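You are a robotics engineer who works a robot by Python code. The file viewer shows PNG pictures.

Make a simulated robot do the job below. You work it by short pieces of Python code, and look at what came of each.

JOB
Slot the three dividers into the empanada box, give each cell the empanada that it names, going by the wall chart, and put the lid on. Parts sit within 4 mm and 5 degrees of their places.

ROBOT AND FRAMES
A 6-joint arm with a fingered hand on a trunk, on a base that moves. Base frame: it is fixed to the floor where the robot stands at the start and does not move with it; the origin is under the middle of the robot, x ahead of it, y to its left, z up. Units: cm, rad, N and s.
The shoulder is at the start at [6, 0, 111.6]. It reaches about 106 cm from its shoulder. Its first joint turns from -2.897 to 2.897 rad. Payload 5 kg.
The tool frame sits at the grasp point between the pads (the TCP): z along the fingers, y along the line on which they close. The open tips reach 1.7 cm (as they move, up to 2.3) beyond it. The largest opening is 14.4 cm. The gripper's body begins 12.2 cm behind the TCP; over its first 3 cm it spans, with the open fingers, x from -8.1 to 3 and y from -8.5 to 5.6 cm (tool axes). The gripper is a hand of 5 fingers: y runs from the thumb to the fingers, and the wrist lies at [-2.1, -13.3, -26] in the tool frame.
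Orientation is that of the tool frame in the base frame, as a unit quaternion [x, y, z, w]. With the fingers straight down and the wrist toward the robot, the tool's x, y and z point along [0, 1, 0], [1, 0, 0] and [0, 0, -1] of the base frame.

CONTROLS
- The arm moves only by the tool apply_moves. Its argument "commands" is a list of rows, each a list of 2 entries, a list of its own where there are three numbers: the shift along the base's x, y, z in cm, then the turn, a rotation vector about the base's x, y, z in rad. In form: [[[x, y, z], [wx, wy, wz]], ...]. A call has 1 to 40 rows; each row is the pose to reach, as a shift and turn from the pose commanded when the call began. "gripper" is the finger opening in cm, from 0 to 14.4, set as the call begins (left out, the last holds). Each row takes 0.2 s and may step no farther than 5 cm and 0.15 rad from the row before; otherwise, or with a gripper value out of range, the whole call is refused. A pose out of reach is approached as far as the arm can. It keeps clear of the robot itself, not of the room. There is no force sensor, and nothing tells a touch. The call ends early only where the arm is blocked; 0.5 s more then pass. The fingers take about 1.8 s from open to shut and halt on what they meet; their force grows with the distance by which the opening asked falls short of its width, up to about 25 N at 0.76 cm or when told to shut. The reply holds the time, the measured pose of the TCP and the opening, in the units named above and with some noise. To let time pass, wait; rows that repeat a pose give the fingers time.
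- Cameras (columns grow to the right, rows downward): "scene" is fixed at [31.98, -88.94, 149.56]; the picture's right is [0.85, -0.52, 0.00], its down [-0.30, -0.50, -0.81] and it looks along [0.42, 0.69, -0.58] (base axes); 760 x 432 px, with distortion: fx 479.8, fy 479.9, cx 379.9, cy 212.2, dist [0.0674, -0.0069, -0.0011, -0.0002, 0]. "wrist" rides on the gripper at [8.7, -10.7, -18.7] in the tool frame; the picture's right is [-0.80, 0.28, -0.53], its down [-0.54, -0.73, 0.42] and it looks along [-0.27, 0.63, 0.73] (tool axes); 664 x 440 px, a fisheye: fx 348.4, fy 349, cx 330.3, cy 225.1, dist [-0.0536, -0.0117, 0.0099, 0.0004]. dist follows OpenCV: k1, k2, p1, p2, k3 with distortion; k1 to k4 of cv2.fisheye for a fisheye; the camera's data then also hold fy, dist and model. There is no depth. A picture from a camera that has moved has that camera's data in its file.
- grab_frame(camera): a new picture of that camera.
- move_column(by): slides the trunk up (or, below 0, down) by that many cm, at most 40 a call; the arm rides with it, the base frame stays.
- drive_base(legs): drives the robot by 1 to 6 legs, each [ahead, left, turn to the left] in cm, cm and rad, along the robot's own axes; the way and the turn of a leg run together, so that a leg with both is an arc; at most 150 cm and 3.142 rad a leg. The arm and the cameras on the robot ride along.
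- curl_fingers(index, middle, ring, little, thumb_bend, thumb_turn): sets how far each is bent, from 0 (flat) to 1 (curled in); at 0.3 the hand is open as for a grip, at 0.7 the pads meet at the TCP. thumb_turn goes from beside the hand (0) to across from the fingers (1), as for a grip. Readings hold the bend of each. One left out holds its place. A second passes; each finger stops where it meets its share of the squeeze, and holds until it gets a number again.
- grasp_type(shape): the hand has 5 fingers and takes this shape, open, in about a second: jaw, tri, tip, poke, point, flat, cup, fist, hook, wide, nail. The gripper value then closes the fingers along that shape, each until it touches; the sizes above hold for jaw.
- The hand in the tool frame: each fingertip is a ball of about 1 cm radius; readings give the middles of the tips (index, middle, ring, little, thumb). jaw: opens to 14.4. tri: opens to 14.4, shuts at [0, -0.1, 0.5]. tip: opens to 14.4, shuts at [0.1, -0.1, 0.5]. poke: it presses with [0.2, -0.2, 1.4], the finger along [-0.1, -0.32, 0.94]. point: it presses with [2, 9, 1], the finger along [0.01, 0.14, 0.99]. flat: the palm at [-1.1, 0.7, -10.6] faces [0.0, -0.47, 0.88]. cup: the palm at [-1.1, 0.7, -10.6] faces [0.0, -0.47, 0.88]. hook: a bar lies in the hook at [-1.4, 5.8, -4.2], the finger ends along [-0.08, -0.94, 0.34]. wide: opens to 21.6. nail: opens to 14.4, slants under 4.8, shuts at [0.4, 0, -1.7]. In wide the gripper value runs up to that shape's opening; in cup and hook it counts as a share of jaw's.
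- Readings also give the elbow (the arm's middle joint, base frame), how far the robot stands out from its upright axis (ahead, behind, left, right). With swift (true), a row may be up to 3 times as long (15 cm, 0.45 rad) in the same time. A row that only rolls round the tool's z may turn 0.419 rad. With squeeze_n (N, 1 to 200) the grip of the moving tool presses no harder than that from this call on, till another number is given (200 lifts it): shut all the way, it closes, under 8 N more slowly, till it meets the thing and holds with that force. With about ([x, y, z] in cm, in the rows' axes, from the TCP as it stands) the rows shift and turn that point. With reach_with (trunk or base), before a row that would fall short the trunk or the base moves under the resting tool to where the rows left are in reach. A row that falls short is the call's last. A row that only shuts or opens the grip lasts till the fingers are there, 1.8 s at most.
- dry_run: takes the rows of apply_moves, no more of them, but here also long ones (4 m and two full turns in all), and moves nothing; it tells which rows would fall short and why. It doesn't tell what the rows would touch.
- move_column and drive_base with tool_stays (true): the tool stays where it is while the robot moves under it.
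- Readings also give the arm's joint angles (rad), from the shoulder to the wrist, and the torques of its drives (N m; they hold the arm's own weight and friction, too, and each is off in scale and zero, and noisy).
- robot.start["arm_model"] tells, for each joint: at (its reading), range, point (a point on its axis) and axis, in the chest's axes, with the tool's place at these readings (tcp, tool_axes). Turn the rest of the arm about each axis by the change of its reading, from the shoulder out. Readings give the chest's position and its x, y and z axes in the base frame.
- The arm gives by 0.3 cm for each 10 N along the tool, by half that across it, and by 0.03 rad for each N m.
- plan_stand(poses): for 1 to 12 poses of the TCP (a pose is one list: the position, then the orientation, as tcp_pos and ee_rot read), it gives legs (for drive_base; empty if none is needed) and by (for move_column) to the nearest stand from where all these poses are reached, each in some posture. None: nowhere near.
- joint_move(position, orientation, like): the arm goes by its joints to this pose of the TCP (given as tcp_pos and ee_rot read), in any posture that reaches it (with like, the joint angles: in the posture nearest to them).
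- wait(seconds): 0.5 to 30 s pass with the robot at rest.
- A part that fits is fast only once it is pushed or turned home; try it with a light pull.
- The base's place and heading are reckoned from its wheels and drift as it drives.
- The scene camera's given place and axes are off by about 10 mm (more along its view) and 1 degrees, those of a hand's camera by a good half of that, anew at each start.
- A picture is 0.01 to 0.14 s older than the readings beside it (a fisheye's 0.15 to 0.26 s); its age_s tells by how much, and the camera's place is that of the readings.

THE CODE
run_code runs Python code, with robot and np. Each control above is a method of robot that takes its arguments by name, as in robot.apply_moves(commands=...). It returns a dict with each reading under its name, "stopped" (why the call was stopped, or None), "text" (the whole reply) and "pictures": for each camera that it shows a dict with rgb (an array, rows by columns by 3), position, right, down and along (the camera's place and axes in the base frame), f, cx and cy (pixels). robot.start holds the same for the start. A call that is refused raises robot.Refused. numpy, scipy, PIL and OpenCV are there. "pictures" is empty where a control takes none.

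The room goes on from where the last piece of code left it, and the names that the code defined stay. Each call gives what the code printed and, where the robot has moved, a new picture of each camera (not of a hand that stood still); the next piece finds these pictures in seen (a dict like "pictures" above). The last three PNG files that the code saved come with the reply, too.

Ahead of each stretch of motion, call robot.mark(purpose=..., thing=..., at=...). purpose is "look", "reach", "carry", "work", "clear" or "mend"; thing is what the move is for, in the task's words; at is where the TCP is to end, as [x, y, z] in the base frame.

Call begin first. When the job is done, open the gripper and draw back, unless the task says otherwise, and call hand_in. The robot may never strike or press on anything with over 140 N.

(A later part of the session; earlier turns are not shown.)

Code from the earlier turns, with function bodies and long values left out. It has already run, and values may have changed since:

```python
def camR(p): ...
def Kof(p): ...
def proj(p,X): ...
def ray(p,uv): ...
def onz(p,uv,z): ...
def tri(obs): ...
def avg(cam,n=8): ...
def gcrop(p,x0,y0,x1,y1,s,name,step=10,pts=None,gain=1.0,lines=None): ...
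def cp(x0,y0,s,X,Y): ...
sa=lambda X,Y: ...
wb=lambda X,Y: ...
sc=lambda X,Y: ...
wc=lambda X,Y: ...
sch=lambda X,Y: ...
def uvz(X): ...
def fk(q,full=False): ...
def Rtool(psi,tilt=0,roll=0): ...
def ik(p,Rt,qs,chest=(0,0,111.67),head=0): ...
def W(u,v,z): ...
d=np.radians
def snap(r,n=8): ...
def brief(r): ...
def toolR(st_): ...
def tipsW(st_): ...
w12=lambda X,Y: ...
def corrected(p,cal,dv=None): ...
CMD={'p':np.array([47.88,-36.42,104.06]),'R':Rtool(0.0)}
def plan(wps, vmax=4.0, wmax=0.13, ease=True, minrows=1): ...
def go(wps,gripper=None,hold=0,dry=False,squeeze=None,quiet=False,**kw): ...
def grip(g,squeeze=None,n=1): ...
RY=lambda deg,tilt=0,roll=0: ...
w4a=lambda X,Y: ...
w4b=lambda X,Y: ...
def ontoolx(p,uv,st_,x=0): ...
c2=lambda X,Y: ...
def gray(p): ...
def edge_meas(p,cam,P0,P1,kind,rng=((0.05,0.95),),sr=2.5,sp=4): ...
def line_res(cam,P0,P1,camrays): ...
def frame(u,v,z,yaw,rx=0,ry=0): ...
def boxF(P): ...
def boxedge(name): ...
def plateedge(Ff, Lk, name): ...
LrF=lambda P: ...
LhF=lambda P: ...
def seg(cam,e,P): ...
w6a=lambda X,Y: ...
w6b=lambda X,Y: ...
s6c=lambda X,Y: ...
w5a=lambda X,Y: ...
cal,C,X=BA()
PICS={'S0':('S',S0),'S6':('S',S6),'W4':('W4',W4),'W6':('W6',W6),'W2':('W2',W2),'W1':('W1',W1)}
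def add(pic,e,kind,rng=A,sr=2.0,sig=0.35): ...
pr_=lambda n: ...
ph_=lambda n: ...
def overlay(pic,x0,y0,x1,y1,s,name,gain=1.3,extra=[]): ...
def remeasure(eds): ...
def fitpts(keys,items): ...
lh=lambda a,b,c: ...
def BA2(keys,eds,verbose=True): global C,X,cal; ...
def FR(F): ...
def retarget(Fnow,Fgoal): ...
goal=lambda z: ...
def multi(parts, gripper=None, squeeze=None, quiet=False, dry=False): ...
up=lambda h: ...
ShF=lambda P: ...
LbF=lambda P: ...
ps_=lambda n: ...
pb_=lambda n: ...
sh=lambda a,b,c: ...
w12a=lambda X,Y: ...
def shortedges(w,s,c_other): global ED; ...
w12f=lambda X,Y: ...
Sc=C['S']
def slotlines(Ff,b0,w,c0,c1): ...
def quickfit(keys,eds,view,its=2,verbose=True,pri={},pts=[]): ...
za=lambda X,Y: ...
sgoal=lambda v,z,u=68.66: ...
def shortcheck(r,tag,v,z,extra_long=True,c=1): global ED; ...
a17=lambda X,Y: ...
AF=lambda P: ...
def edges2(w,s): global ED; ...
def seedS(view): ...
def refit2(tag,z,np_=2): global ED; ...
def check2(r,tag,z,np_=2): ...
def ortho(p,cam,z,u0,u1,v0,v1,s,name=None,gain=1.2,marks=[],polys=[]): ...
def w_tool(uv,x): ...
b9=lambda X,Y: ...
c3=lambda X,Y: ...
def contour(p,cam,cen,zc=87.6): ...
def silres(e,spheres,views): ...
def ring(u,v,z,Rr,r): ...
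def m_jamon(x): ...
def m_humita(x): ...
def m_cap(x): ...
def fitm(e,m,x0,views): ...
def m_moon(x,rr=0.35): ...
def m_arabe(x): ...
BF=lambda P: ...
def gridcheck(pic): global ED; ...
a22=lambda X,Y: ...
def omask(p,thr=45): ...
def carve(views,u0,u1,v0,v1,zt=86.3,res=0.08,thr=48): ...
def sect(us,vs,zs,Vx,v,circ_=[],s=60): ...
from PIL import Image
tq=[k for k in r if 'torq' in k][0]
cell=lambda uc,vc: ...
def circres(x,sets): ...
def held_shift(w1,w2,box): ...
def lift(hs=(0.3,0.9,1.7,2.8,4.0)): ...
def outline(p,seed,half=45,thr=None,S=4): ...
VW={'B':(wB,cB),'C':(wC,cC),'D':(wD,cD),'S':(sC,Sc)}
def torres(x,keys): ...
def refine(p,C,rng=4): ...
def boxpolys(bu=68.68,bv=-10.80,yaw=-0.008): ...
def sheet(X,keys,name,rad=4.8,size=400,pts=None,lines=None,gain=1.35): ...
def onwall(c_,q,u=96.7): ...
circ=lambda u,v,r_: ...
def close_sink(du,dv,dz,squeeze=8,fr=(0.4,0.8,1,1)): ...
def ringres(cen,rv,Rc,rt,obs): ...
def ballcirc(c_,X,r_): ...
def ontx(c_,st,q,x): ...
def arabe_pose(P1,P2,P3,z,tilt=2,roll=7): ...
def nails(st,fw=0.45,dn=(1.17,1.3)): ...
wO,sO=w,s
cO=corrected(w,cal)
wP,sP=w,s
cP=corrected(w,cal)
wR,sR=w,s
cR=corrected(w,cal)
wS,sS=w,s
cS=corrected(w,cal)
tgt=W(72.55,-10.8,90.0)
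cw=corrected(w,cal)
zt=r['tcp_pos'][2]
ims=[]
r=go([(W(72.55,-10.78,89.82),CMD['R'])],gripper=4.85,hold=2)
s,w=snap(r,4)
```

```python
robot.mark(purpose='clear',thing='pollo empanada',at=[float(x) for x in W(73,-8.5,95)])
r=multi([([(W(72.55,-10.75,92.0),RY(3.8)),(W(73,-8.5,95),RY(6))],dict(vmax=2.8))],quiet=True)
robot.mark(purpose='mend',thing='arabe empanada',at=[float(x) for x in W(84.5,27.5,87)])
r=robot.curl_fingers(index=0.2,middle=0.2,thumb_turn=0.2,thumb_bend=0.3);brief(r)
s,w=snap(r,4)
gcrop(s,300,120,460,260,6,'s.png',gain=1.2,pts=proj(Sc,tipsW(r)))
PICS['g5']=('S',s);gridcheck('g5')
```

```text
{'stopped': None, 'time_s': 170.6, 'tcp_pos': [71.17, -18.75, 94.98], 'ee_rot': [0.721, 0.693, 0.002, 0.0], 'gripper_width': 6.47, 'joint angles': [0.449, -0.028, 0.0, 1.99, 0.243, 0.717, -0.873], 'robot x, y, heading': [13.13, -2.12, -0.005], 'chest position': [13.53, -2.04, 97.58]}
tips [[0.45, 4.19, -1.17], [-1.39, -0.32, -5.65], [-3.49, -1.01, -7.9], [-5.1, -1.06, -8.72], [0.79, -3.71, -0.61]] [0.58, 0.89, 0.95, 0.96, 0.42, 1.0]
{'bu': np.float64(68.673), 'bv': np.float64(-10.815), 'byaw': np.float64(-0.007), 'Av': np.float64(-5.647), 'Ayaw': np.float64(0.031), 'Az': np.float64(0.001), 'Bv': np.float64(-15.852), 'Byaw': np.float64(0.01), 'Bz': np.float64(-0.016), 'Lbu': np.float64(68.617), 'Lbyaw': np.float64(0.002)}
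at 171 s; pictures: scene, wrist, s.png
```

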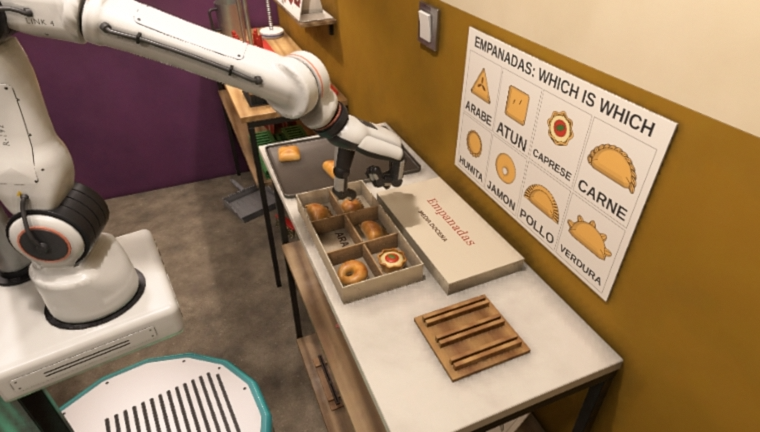

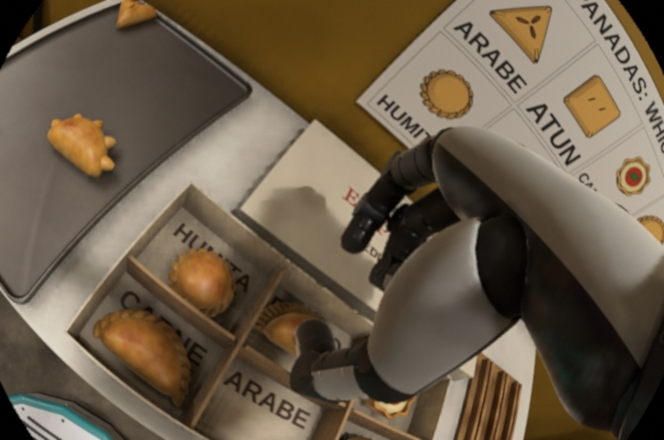

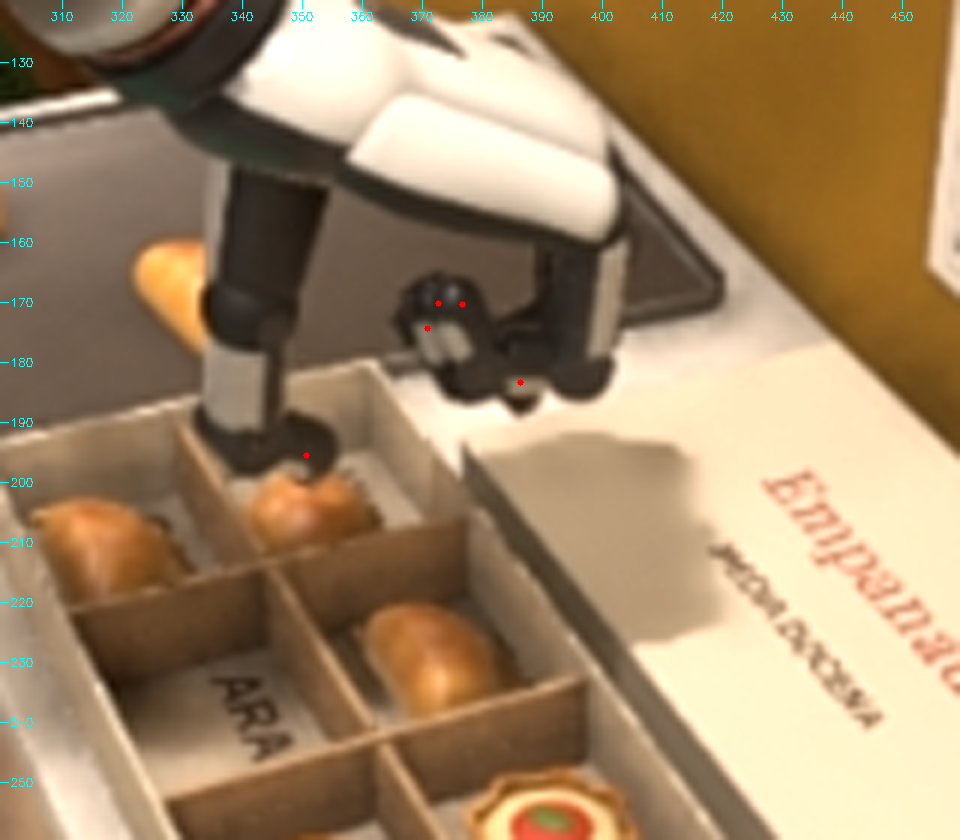

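```python
print(robot.dry_run(commands=[[[0,0,0],[0,0,0]]])['text'])
a=robot.grab_frame(camera='scene')
gcrop(a['pictures']['scene'],300,120,460,260,6,'s.png',gain=1.2)
print(r['text'])
```

```text
every row is in reach
fingertips at the last pose, as now bent (base frame): [[75.3, -18.3, 96.1], [70.8, -20.0, 100.7], [70.0, -22.1, 102.9], [69.8, -23.7, 103.7], [67.4, -17.7, 95.6]]
time_s: 170.6
tcp_pos: [71.17, -18.75, 94.98]
ee_rot: [0.721, 0.693, 0.002, 0.0]
gripper_width: 6.47
shape: fingers
bend: [0.58, 0.89, 0.95, 0.96, 0.42, 1.0]
fingertips: [[0.45, 4.19, -1.17], [-1.39, -0.32, -5.65], [-3.49, -1.01, -7.9], [-5.1, -1.06, -8.72], [0.79, -3.71, -0.61]]
joint angles: [0.449, -0.028, 0.0, 1.99, 0.243, 0.717, -0.873]
joint torques: [0.57, -20.78, -1.52, -17.16, 0.91, -1.41, 0.07]
elbow: [22.1, -3.13, 133.18]
trunk travel left (down, up): [-38.5, 20.5]
robot x, y, heading: [13.13, -2.12, -0.005]
stands out: [66.9, 31.9, 31.9, 31.9]
chest position: [13.53, -2.04, 97.58]
chest axes: [[1.0, 0.0001, -0.0006], [-0.0001, 1.0, 0.0], [0.0006, 0.0, 1.0]]
at 171 s; pictures: scene, wrist, s.png
```

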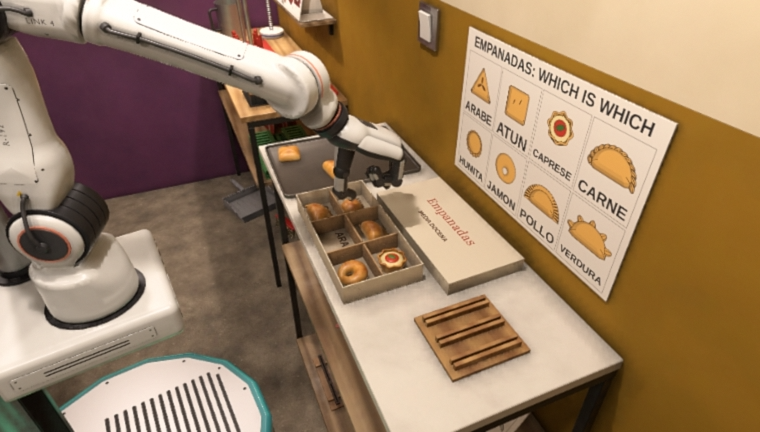

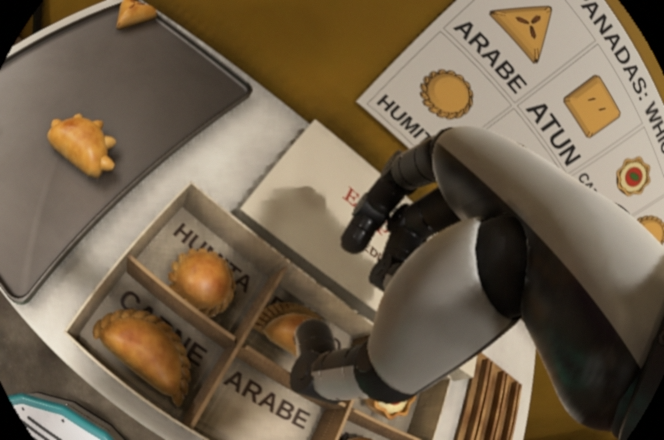

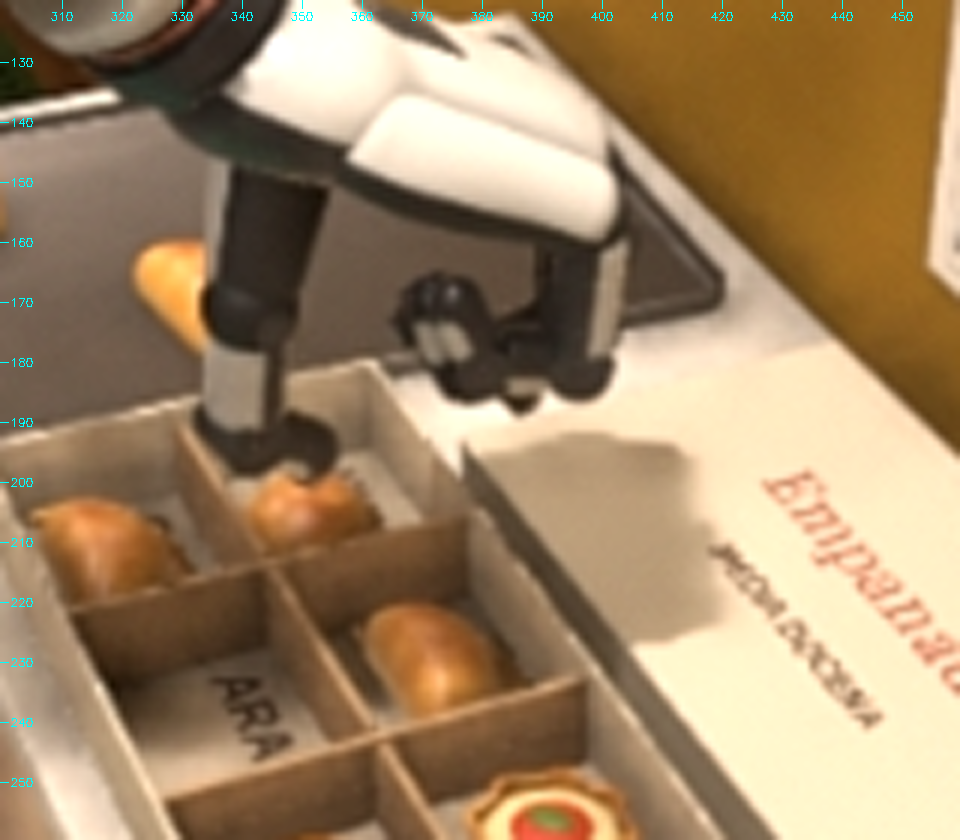

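```python
r=multi([([(W(76,5,95.5),RY(12,-3)),(W(80.5,26,93.5),RY(20.5,-10))],dict(vmax=3.8))],squeeze=200)
print(r['shape'])
```

```text
{'stopped': None, 'time_s': 174.0, 'tcp_pos': [83.38, 14.53, 93.53], 'ee_rot': [0.625, 0.776, 0.067, 0.055], 'gripper_width': 17.61, 'joint angles': [-0.22, 0.166, 0.0, 1.871, -0.093, 0.326, -0.07], 'robot x, y, heading': [13.13, -2.12, -0.005], 'chest position': [13.51, -1.9, 97.58]}
tips [[1.06, 8.44, 0.12], [-1.49, 7.0, -0.49], [-3.49, -1.01, -7.9], [-5.1, -1.06, -8.72], [10.99, -7.47, -3.46]] [0.31, 0.38, 0.95, 0.96, 0.31, 0.45]
uvz [80.5  26.13 93.53] err [0.02 0.13 0.03] [-0.0018, 0.0006, -0.0018] 11 rows
fingers
at 174 s; pictures: scene, wrist
```

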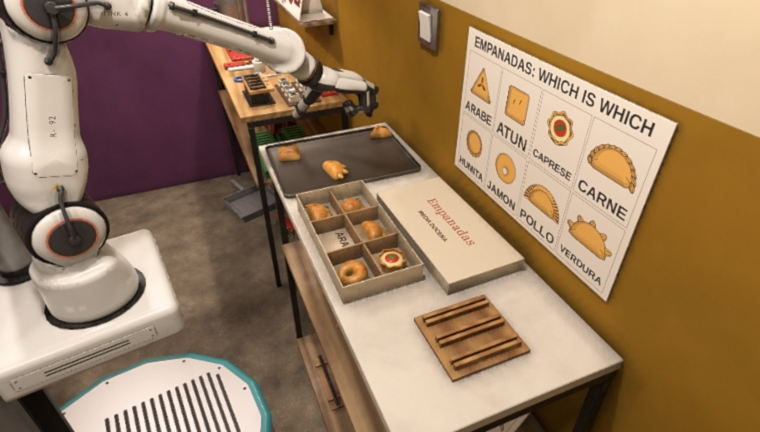

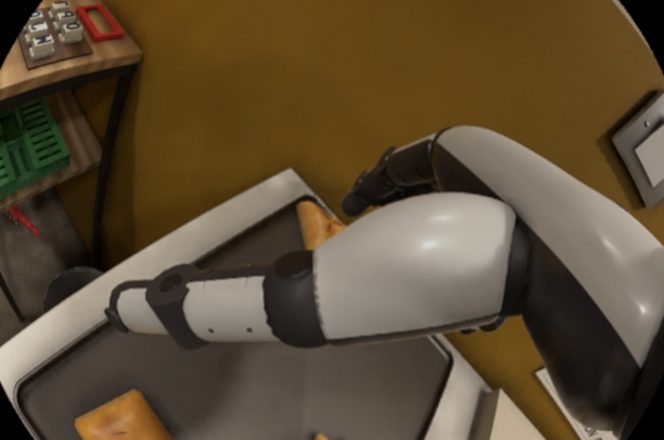

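```python
r=robot.wait(seconds=1.0);brief(r)
s,w=snap(r,4)
print(uvz(tipsW(r)).round(2))
gcrop(s,280,50,410,160,8,'s.png',gain=1.3,pts=proj(Sc,tipsW(r)))
```

```text
{'stopped': None, 'time_s': 175.0, 'tcp_pos': [83.38, 14.55, 93.54], 'ee_rot': [0.625, 0.776, 0.067, 0.055], 'gripper_width': 19.75, 'joint angles': [-0.22, 0.166, 0.0, 1.871, -0.094, 0.326, -0.068], 'robot x, y, heading': [13.13, -2.12, -0.005], 'chest position': [13.51, -1.9, 97.58]}
tips [[1.04, 10.21, -0.52], [-1.53, 8.38, -0.06], [-3.49, -1.01, -7.9], [-5.1, -1.06, -8.72], [13.06, -6.42, -5.91]] [0.21, 0.3, 0.95, 0.96, 0.3, 0.31]
[[ 89.48  30.6   95.81]
 [ 88.76  27.59  95.05]
 [ 79.5   22.07 101.15]
 [ 79.88  20.5  101.95]
 [ 69.06  35.84  98.23]]
at 175 s; pictures: scene, wrist, s.png
```

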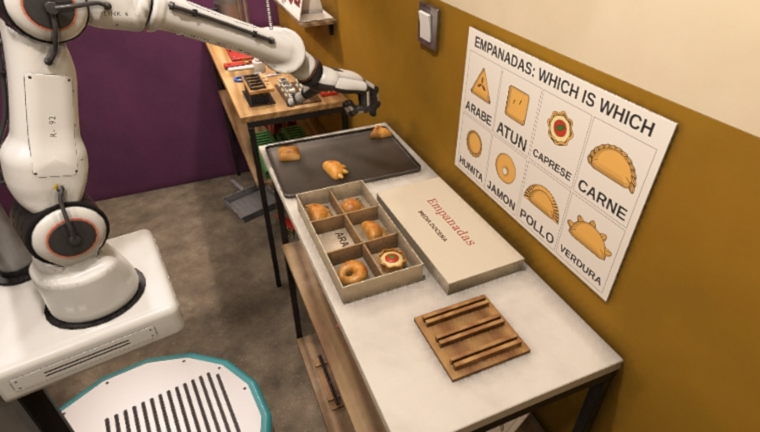

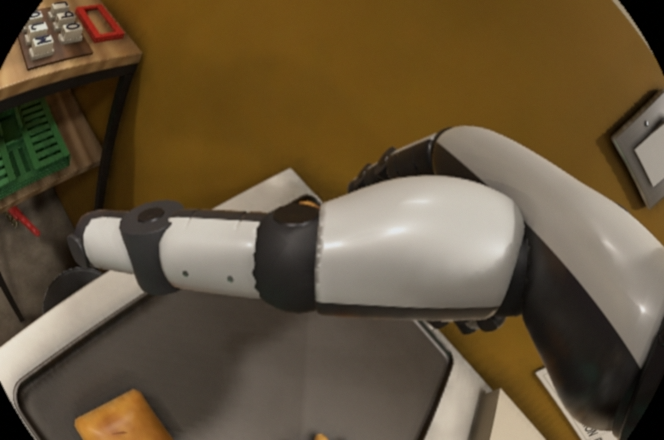

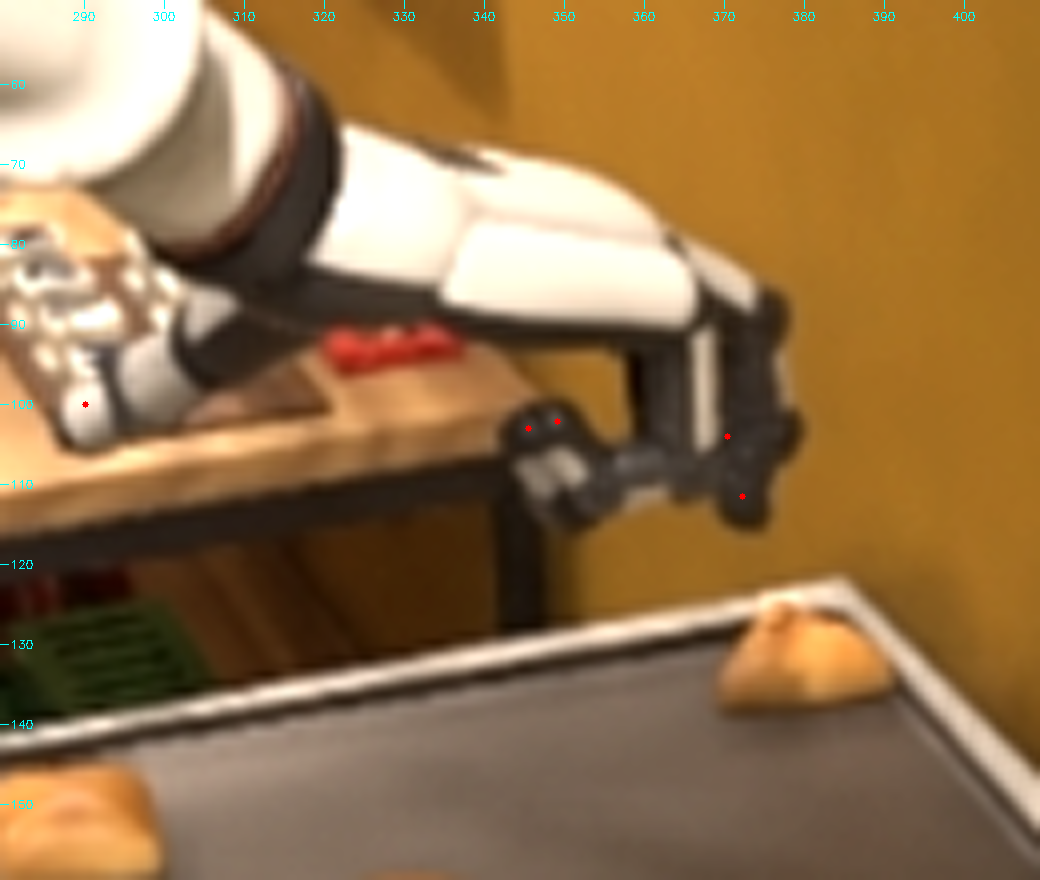

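```python
nA=np.array([np.cos(d(20.5)),np.sin(d(20.5))]);cenA=np.array([91.58,30.1])
Rr=RY(20.5,-10);tm=np.array([-0.25,10.35,-0.5])
M0=cenA+2.95*nA
def rake(M,z): return W(M[0],M[1],z)-Rr@tm
r=multi([([(rake(M0-1.6*nA,92.6),Rr),(rake(M0-0.15*nA,90.6),Rr)],dict(vmax=1.3))])
print(uvz(tipsW(r)).round(2),r[tq])
s,w=snap(r,4)
gcrop(s,335,70,415,150,12,'s.png',gain=1.3,pts=proj(Sc,tipsW(r)[:2]))
```

```text
{'stopped': None, 'time_s': 176.9, 'tcp_pos': [87.74, 15.62, 88.37], 'ee_rot': [0.625, 0.776, 0.067, 0.055], 'gripper_width': 20.14, 'joint angles': [-0.223, 0.34, 0.0, 1.775, -0.086, 0.236, -0.028], 'robot x, y, heading': [13.13, -2.12, -0.005], 'chest position': [13.53, -1.9, 97.58]}
tips [[0.96, 9.79, -0.29], [-1.57, 10.58, 0.13], [-3.49, -1.01, -7.9], [-5.1, -1.06, -8.72], [14.15, -5.64, -7.55]] [0.21, 0.2, 0.95, 0.96, 0.3, 0.2]
uvz [84.66 27.83 88.37] err [0.02 0.05 0.06] [-0.0018, 0.0006, -0.0018] 7 rows
[[93.32 32.07 90.34]
 [95.   30.   90.07]
 [83.66 23.75 95.98]
 [84.05 22.17 96.78]
 [73.3  38.71 94.81]] [0.91, -29.16, -1.87, -17.37, 0.17, -2.64, 0.27]
at 177 s; pictures: scene, wrist, s.png
```

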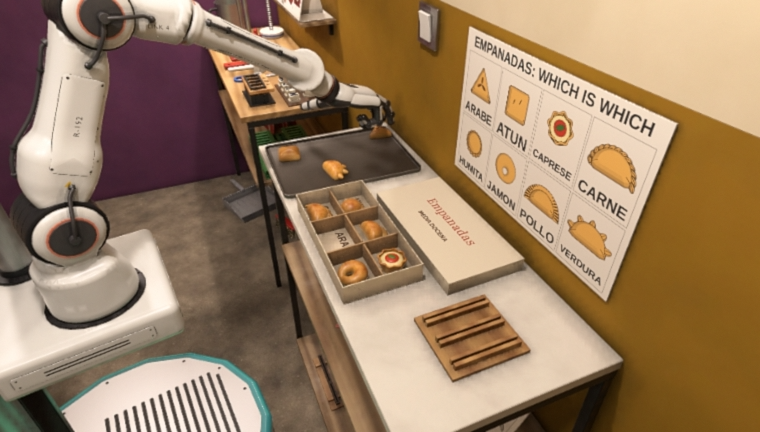

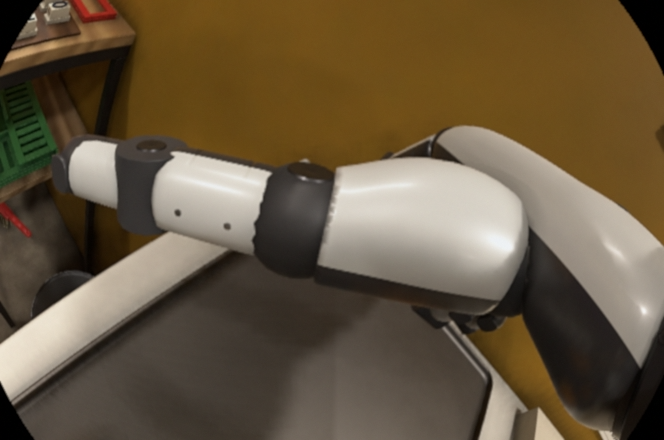

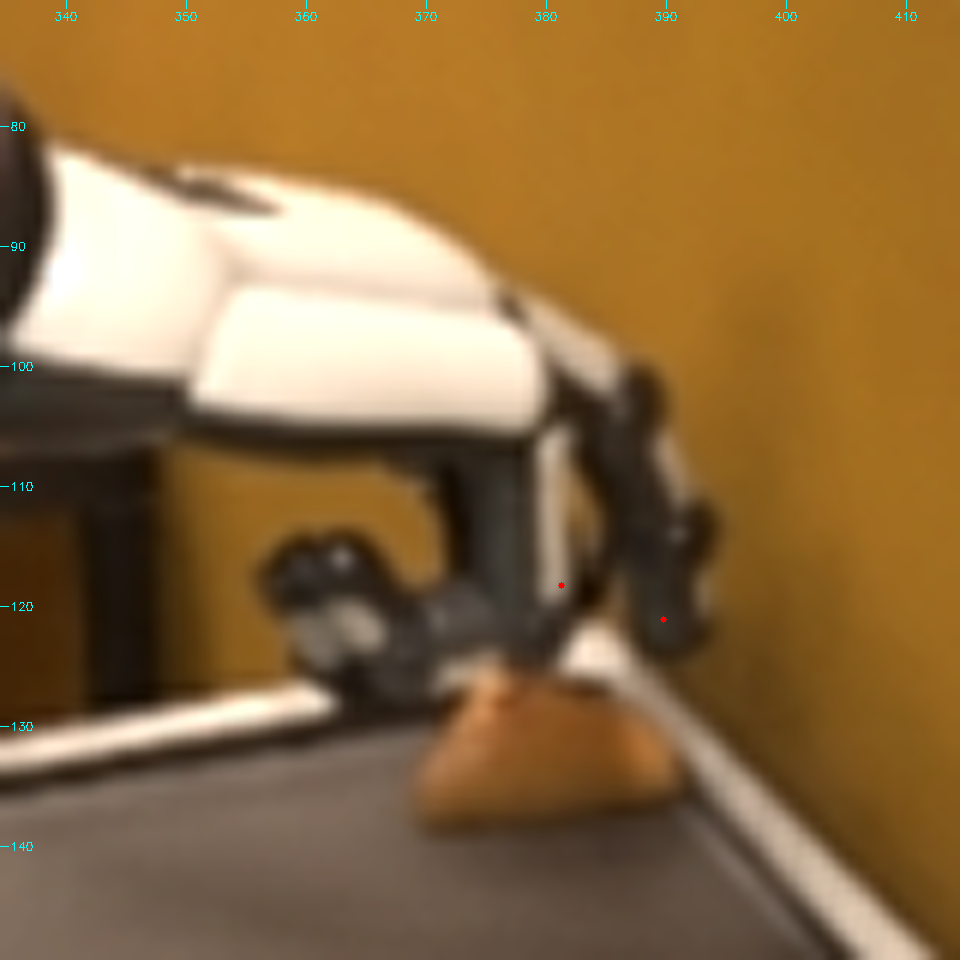

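```python
F=np.array(r['fingertips']);tm=(F[0]+F[1])/2
Rr=RY(2,-10)
M0=cenA+2.9*nA
for i in (0,1):
    X=uvz(rake(M0,88.35)+Rr@F[i])[0];print(X.round(2),'n',((X[:2]-cenA)@nA).round(2))
M1=M0-5.7*nA
r=multi([([(rake(M0,90.0),RY(2,-10))],dict(vmax=1.0,wmax=0.11)),([(rake(M0,88.35),Rr)],dict(vmax=0.9))])
print(uvz(tipsW(r))[:2].round(2),r[tq])
s,w=snap(r,4)
gcrop(s,335,80,415,160,12,'s0.png',gain=1.3,pts=proj(Sc,tipsW(r)[:2]))
if abs(r['tcp_pos'][2]-CMD['p'][2])<0.25:
    r=go([(rake(M1,88.25),Rr)],vmax=0.9)
    print(uvz(tipsW(r))[:2].round(2),r[tq])
    s,w=snap(r,6)
    gcrop(s,325,90,405,170,12,'s.png',gain=1.3,pts=proj(Sc,tipsW(r)[:2]))
```

```text
[93.83 32.36 88.49] n 2.9
[94.77 29.87 88.21] n 2.9
{'stopped': None, 'time_s': 179.0, 'tcp_pos': [87.8, 19.0, 86.49], 'ee_rot': [0.74, 0.667, 0.059, 0.063], 'gripper_width': 20.15, 'joint angles': [-0.384, 0.408, 0.0, 1.726, -1.1, 0.49, 1.155], 'robot x, y, heading': [13.13, -2.12, -0.005], 'chest position': [13.54, -1.87, 97.58]}
tips [[1.14, 10.01, -0.45], [-1.57, 10.58, 0.13], [-3.49, -1.01, -7.9], [-5.1, -1.06, -8.72], [14.15, -5.64, -7.55]] [0.2, 0.2, 0.95, 0.96, 0.3, 0.21]
uvz [84.25 31.18 86.49] err [-0.01  0.11 -0.01] [0.0034, 0.0014, 0.0031] 9 rows
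[[93.98 32.69 88.66]
 [94.74 30.   88.18]] [0.95, -31.49, -1.82, -15.92, -1.13, -1.23, 0.22]
{'stopped': None, 'time_s': 181.2, 'tcp_pos': [82.33, 17.7, 86.44], 'ee_rot': [0.74, 0.667, 0.06, 0.064], 'gripper_width': 20.22, 'joint angles': [-0.405, 0.269, 0.0, 1.927, -1.227, 0.469, 1.318], 'robot x, y, heading': [13.13, -2.12, -0.005], 'chest position': [13.52, -1.88, 97.57]}
tips [[1.11, 10.09, -0.44], [-1.57, 10.58, 0.13], [-3.49, -1.01, -7.9], [-5.1, -1.06, -8.72], [14.15, -5.64, -7.55]] [0.2, 0.2, 0.95, 0.96, 0.3, 0.21]
uvz [79.01 29.12 86.44] err [0.08 0.04 0.04] [0.0033, -0.0014, 0.0031] 8 rows
[[88.82 30.6  88.64]
 [89.51 27.95 88.16]] [0.47, -26.89, -1.33, -16.21, -1.14, -0.69, 0.21]
at 181 s; pictures: scene, wrist, s0.png, s.png
```

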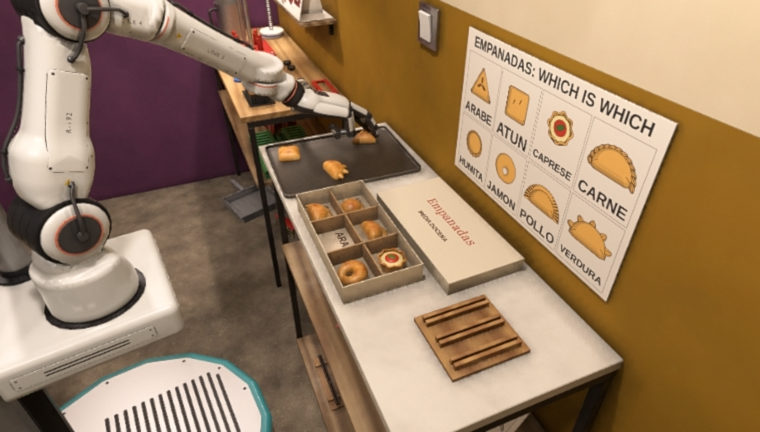

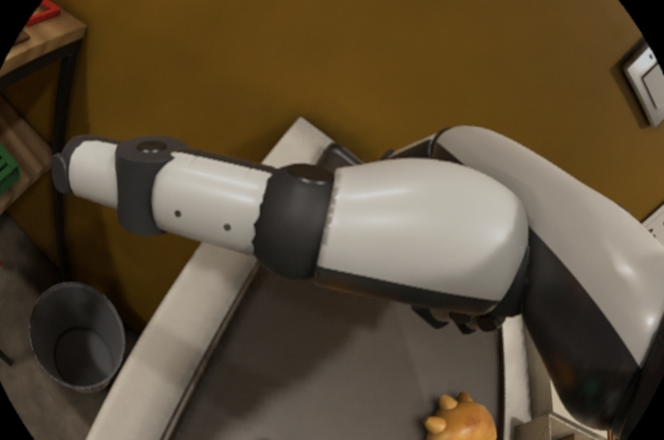

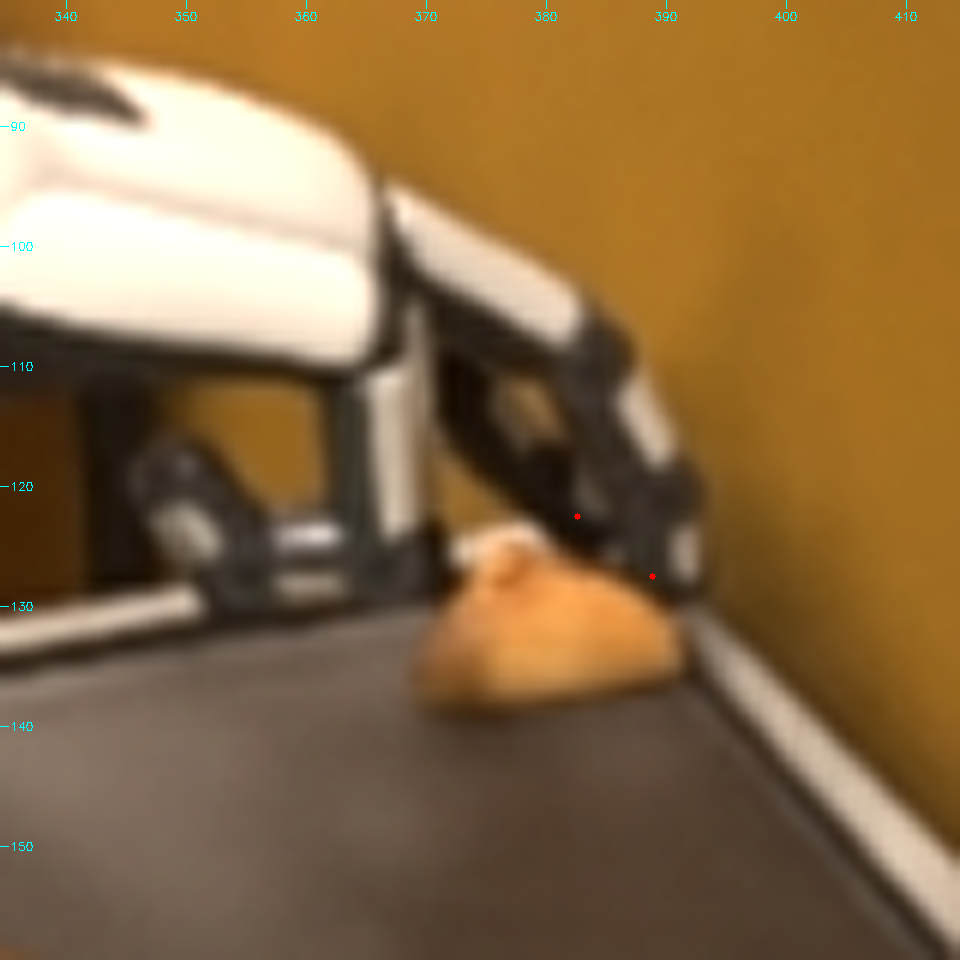

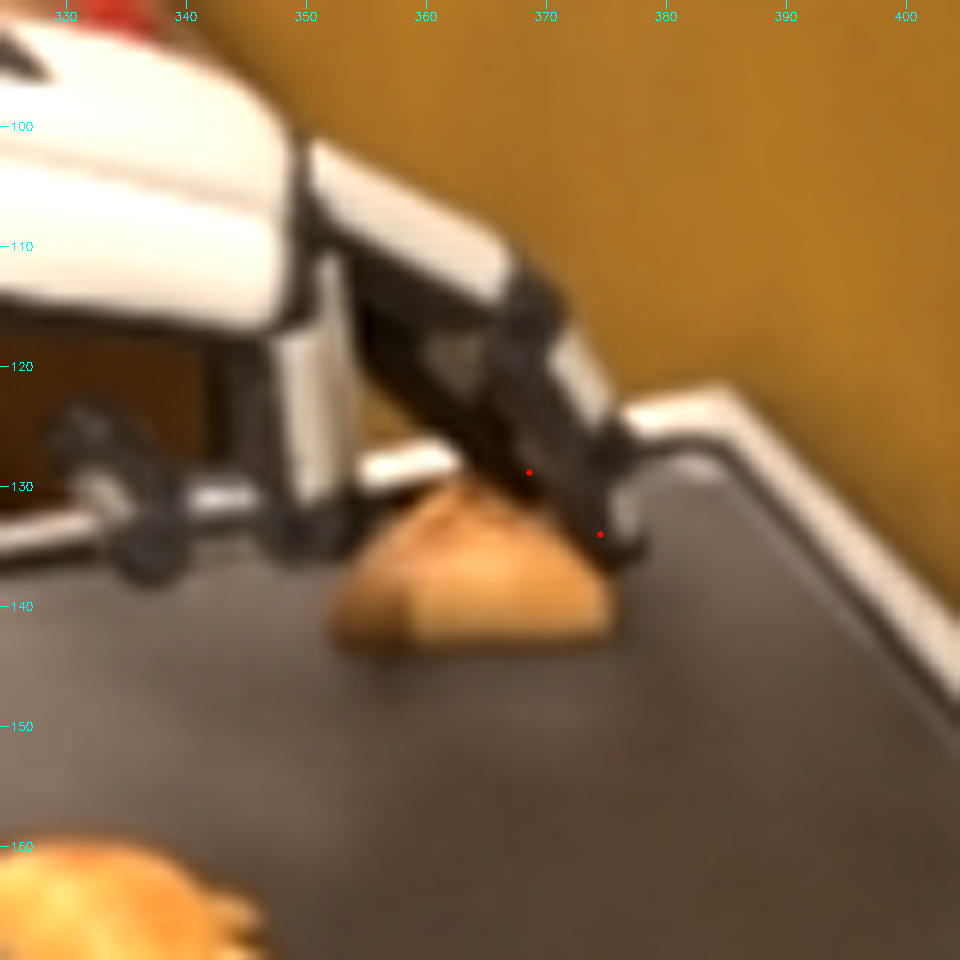

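```python
c0=uvz(CMD['p'])[0]
robot.mark(purpose='mend',thing='arabe empanada',at=[float(x) for x in W(86.8,28.1,88.15)])
r=multi([([(W(c0[0]+0.4,c0[1]+0.1,88.6),Rr),(W(82.5,28.8,92.3),RY(-18,-5)),(W(84.3,28.8,93.4),RY(-38))],dict(vmax=2.5))],quiet=True)
r=robot.grasp_type(shape='tri');brief(r)
s,w=snap(r,6);wU,sU=w,s;cU=corrected(w,cal);VW['U']=(wU,cU)
print(uvz(cU['position']))
ortho(w,cU,86.45,80,96,21,36,55,'o.png',gain=1.5)
gcrop(s,325,90,405,170,12,'s.png',gain=1.3)
```

```text
{'stopped': None, 'time_s': 184.4, 'tcp_pos': [87.47, 16.73, 93.37], 'ee_rot': [0.927, 0.376, -0.002, -0.001], 'gripper_width': 13.71, 'joint angles': [-0.436, 0.565, 0.0, 1.243, -1.058, 1.398, 1.049], 'robot x, y, heading': [13.13, -2.12, -0.005], 'chest position': [13.55, -1.86, 97.58]}
tips [[1.2, 8.23, 0.38], [-1.26, 8.18, 0.49], [-3.49, -1.01, -7.9], [-5.1, -1.06, -8.72], [0.79, -8.45, 0.34]] [0.3, 0.3, 0.95, 0.96, 0.33, 0.96]
[[ 81.28  42.28 111.6 ]]
at 186 s; pictures: scene, wrist, o.png, s.png
```

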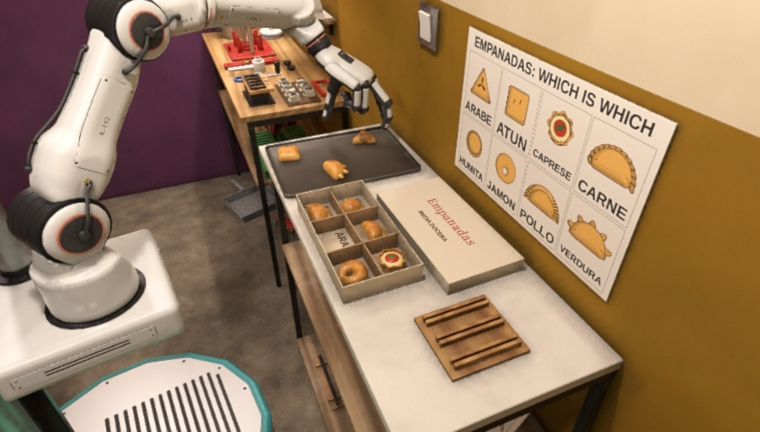

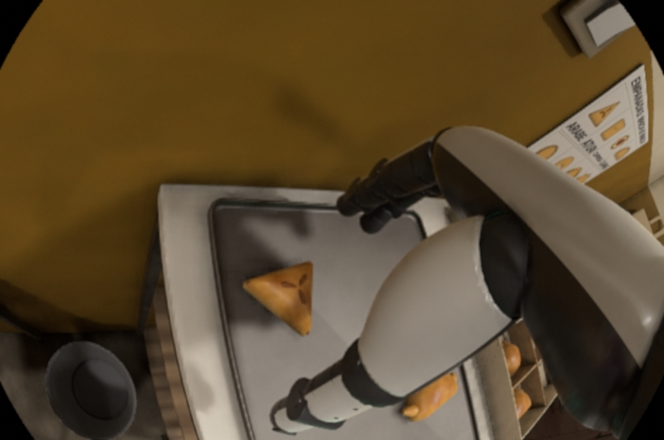

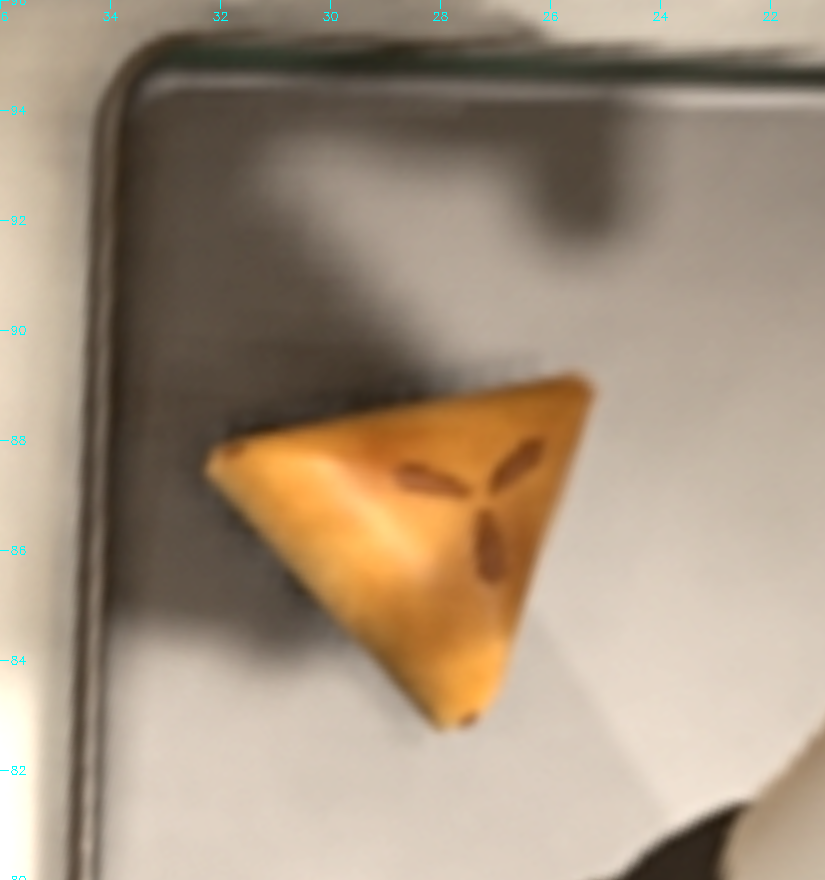

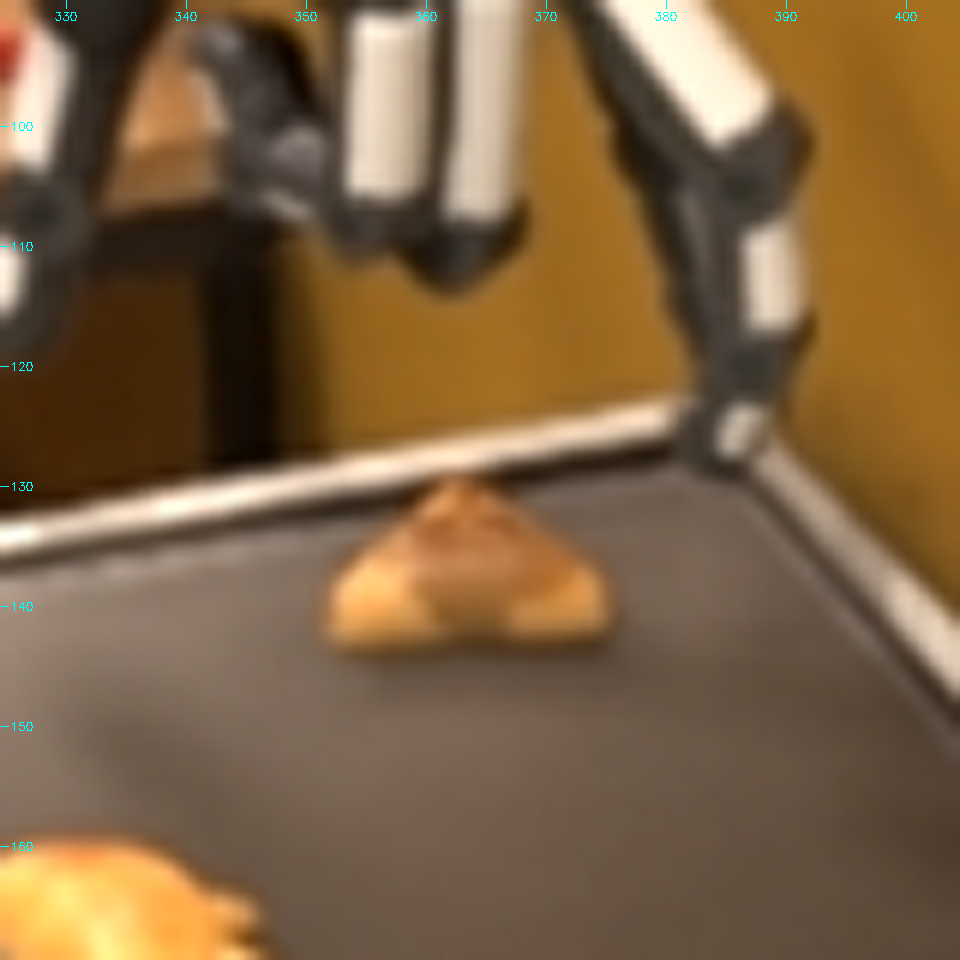

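```python
r=go([(W(86.2,28.45,92.2),RY(-46)),(W(86.62,28.38,90.6),RY(-48))],gripper=6.0,vmax=1.1,wmax=0.05)
s,w=snap(r,6);wV,sV=w,s;cV=corrected(w,cal)
T=uvz(tipsW(r));print(T[[0,1,4]].round(2),uvz(cV['position']),r[tq])
ortho(w,cV,86.45,80,94,21,36,60,'o.png',gain=1.6,polys=[circ(*T[i,:2],0.92 if i<4 else 1.05) for i in (0,1,4)])
gcrop(w,240,200,420,400,4,'w.png',gain=1.6)
```

```text
{'stopped': None, 'time_s': 190.1, 'tcp_pos': [89.87, 15.85, 90.5], 'ee_rot': [0.957, 0.292, -0.003, 0.001], 'gripper_width': 6.05, 'joint angles': [-0.424, 0.716, 0.0, 1.073, -1.119, 1.548, 1.115], 'robot x, y, heading': [13.12, -2.12, -0.005], 'chest position': [13.56, -1.86, 97.58]}
tips [[1.16, 3.91, 0.54], [-1.21, 4.01, 0.58], [-3.49, -1.01, -7.9], [-5.17, -1.17, -8.83], [0.0, -4.11, 0.41]] [0.54, 0.54, 0.95, 0.97, 0.53, 1.0]
uvz [86.74 28.35 90.5 ] err [ 0.12 -0.04 -0.1 ] [-0.0037, 0.0052, 0.0006] 6 rows
[[90.22 26.22 89.95]
 [88.52 24.56 89.93]
 [83.99 31.41 90.09]] [[ 86.01  42.34 108.68]] [0.44, -36.43, -1.19, -16.1, -2.51, -0.97, 0.03]
at 190 s; pictures: scene, wrist, o.png, w.png
```

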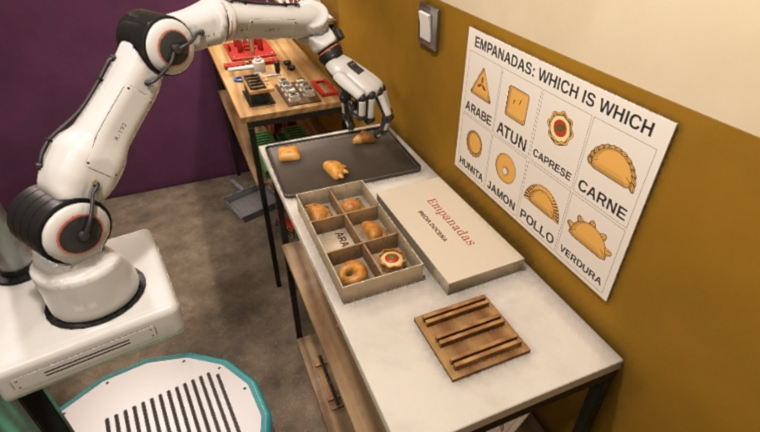

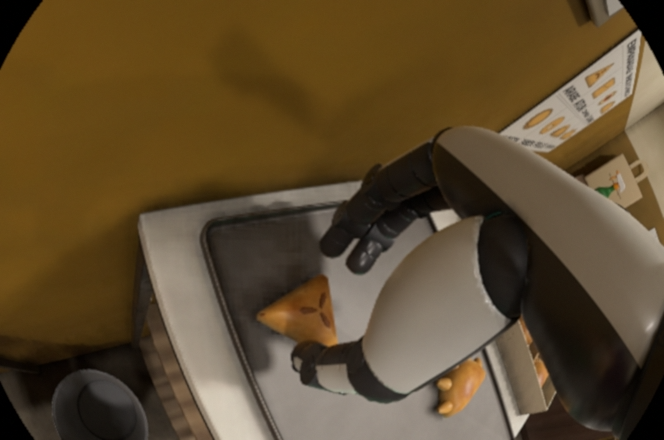

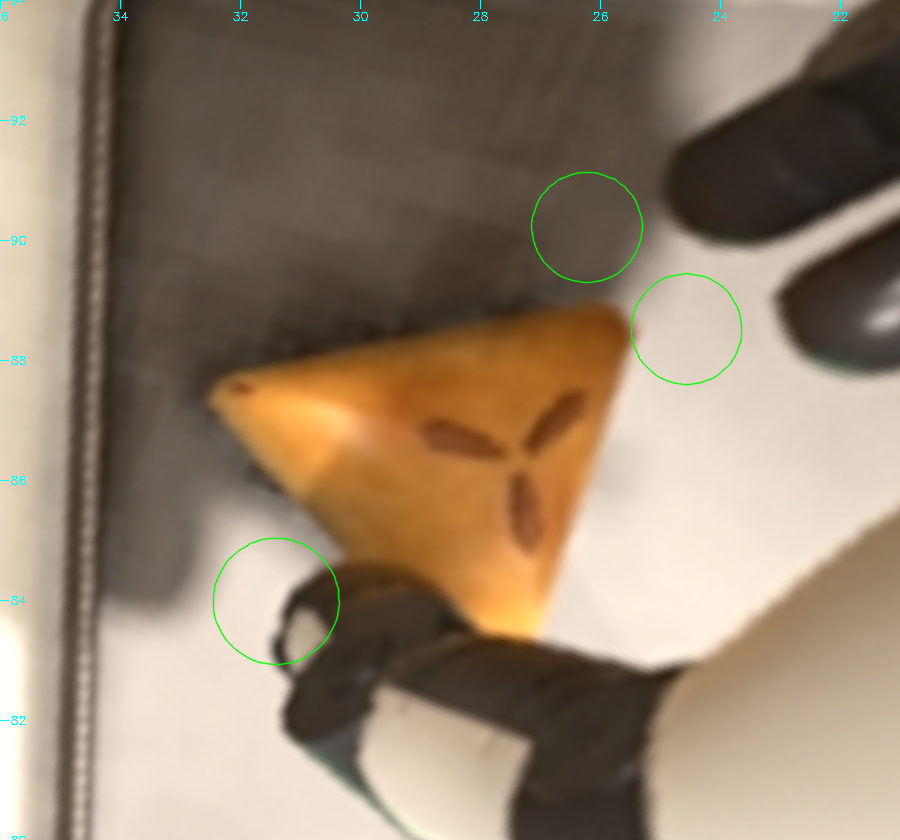

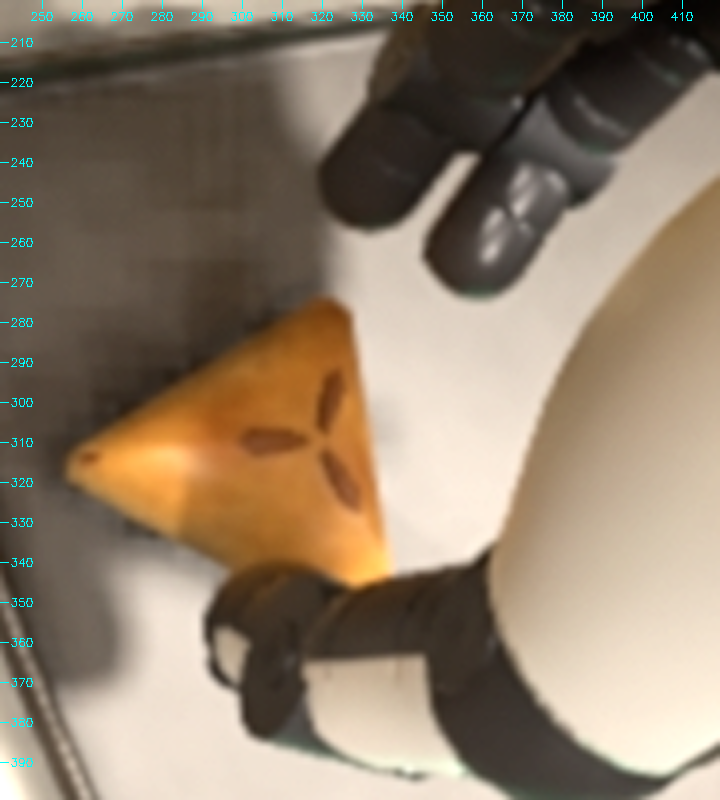

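```python
q_free=r[tq]
r=go([(W(86.59,28.49,88.2),RY(-48))],vmax=1.0)
s,w=snap(r,6);wW,sW=w,s;cW=corrected(w,cal)
T=uvz(tipsW(r));print(T[[0,1,4]].round(2),q_free,r[tq])
ortho(w,cW,87.3,80,94,21,36,60,'o.png',gain=1.7,polys=[circ(*T[i,:2],0.92 if i<4 else 1.05) for i in (0,1,4)])
gcrop(w,250,200,420,390,5,'w.png',gain=1.7)
gcrop(s,325,90,405,170,12,'s.png',gain=1.3)
```

```text
{'stopped': None, 'time_s': 191.2, 'tcp_pos': [89.7, 16.1, 88.2], 'ee_rot': [0.957, 0.292, -0.003, 0.001], 'gripper_width': 6.04, 'joint angles': [-0.428, 0.728, 0.0, 1.11, -1.11, 1.501, 1.168], 'robot x, y, heading': [13.13, -2.12, -0.005], 'chest position': [13.61, -1.85, 97.5]}
tips [[1.17, 3.99, 0.58], [-1.21, 4.01, 0.58], [-3.5, -1.03, -7.78], [-5.22, -1.2, -8.78], [0.0, -4.11, 0.41]] [0.53, 0.53, 0.95, 0.96, 0.53, 1.0]
uvz [86.54 28.58 88.2 ] err [-0.04  0.09  0.  ] [-0.0037, 0.0052, 0.0006] 4 rows
[[90.07 26.4  87.61]
 [88.32 24.79 87.63]
 [83.78 31.63 87.79]] [0.44, -36.43, -1.19, -16.1, -2.51, -0.97, 0.03] [0.15, -37.15, -1.78, -15.63, -2.47, -1.13, 0.09]
at 191 s; pictures: scene, wrist, o.png, w.png, s.png
```

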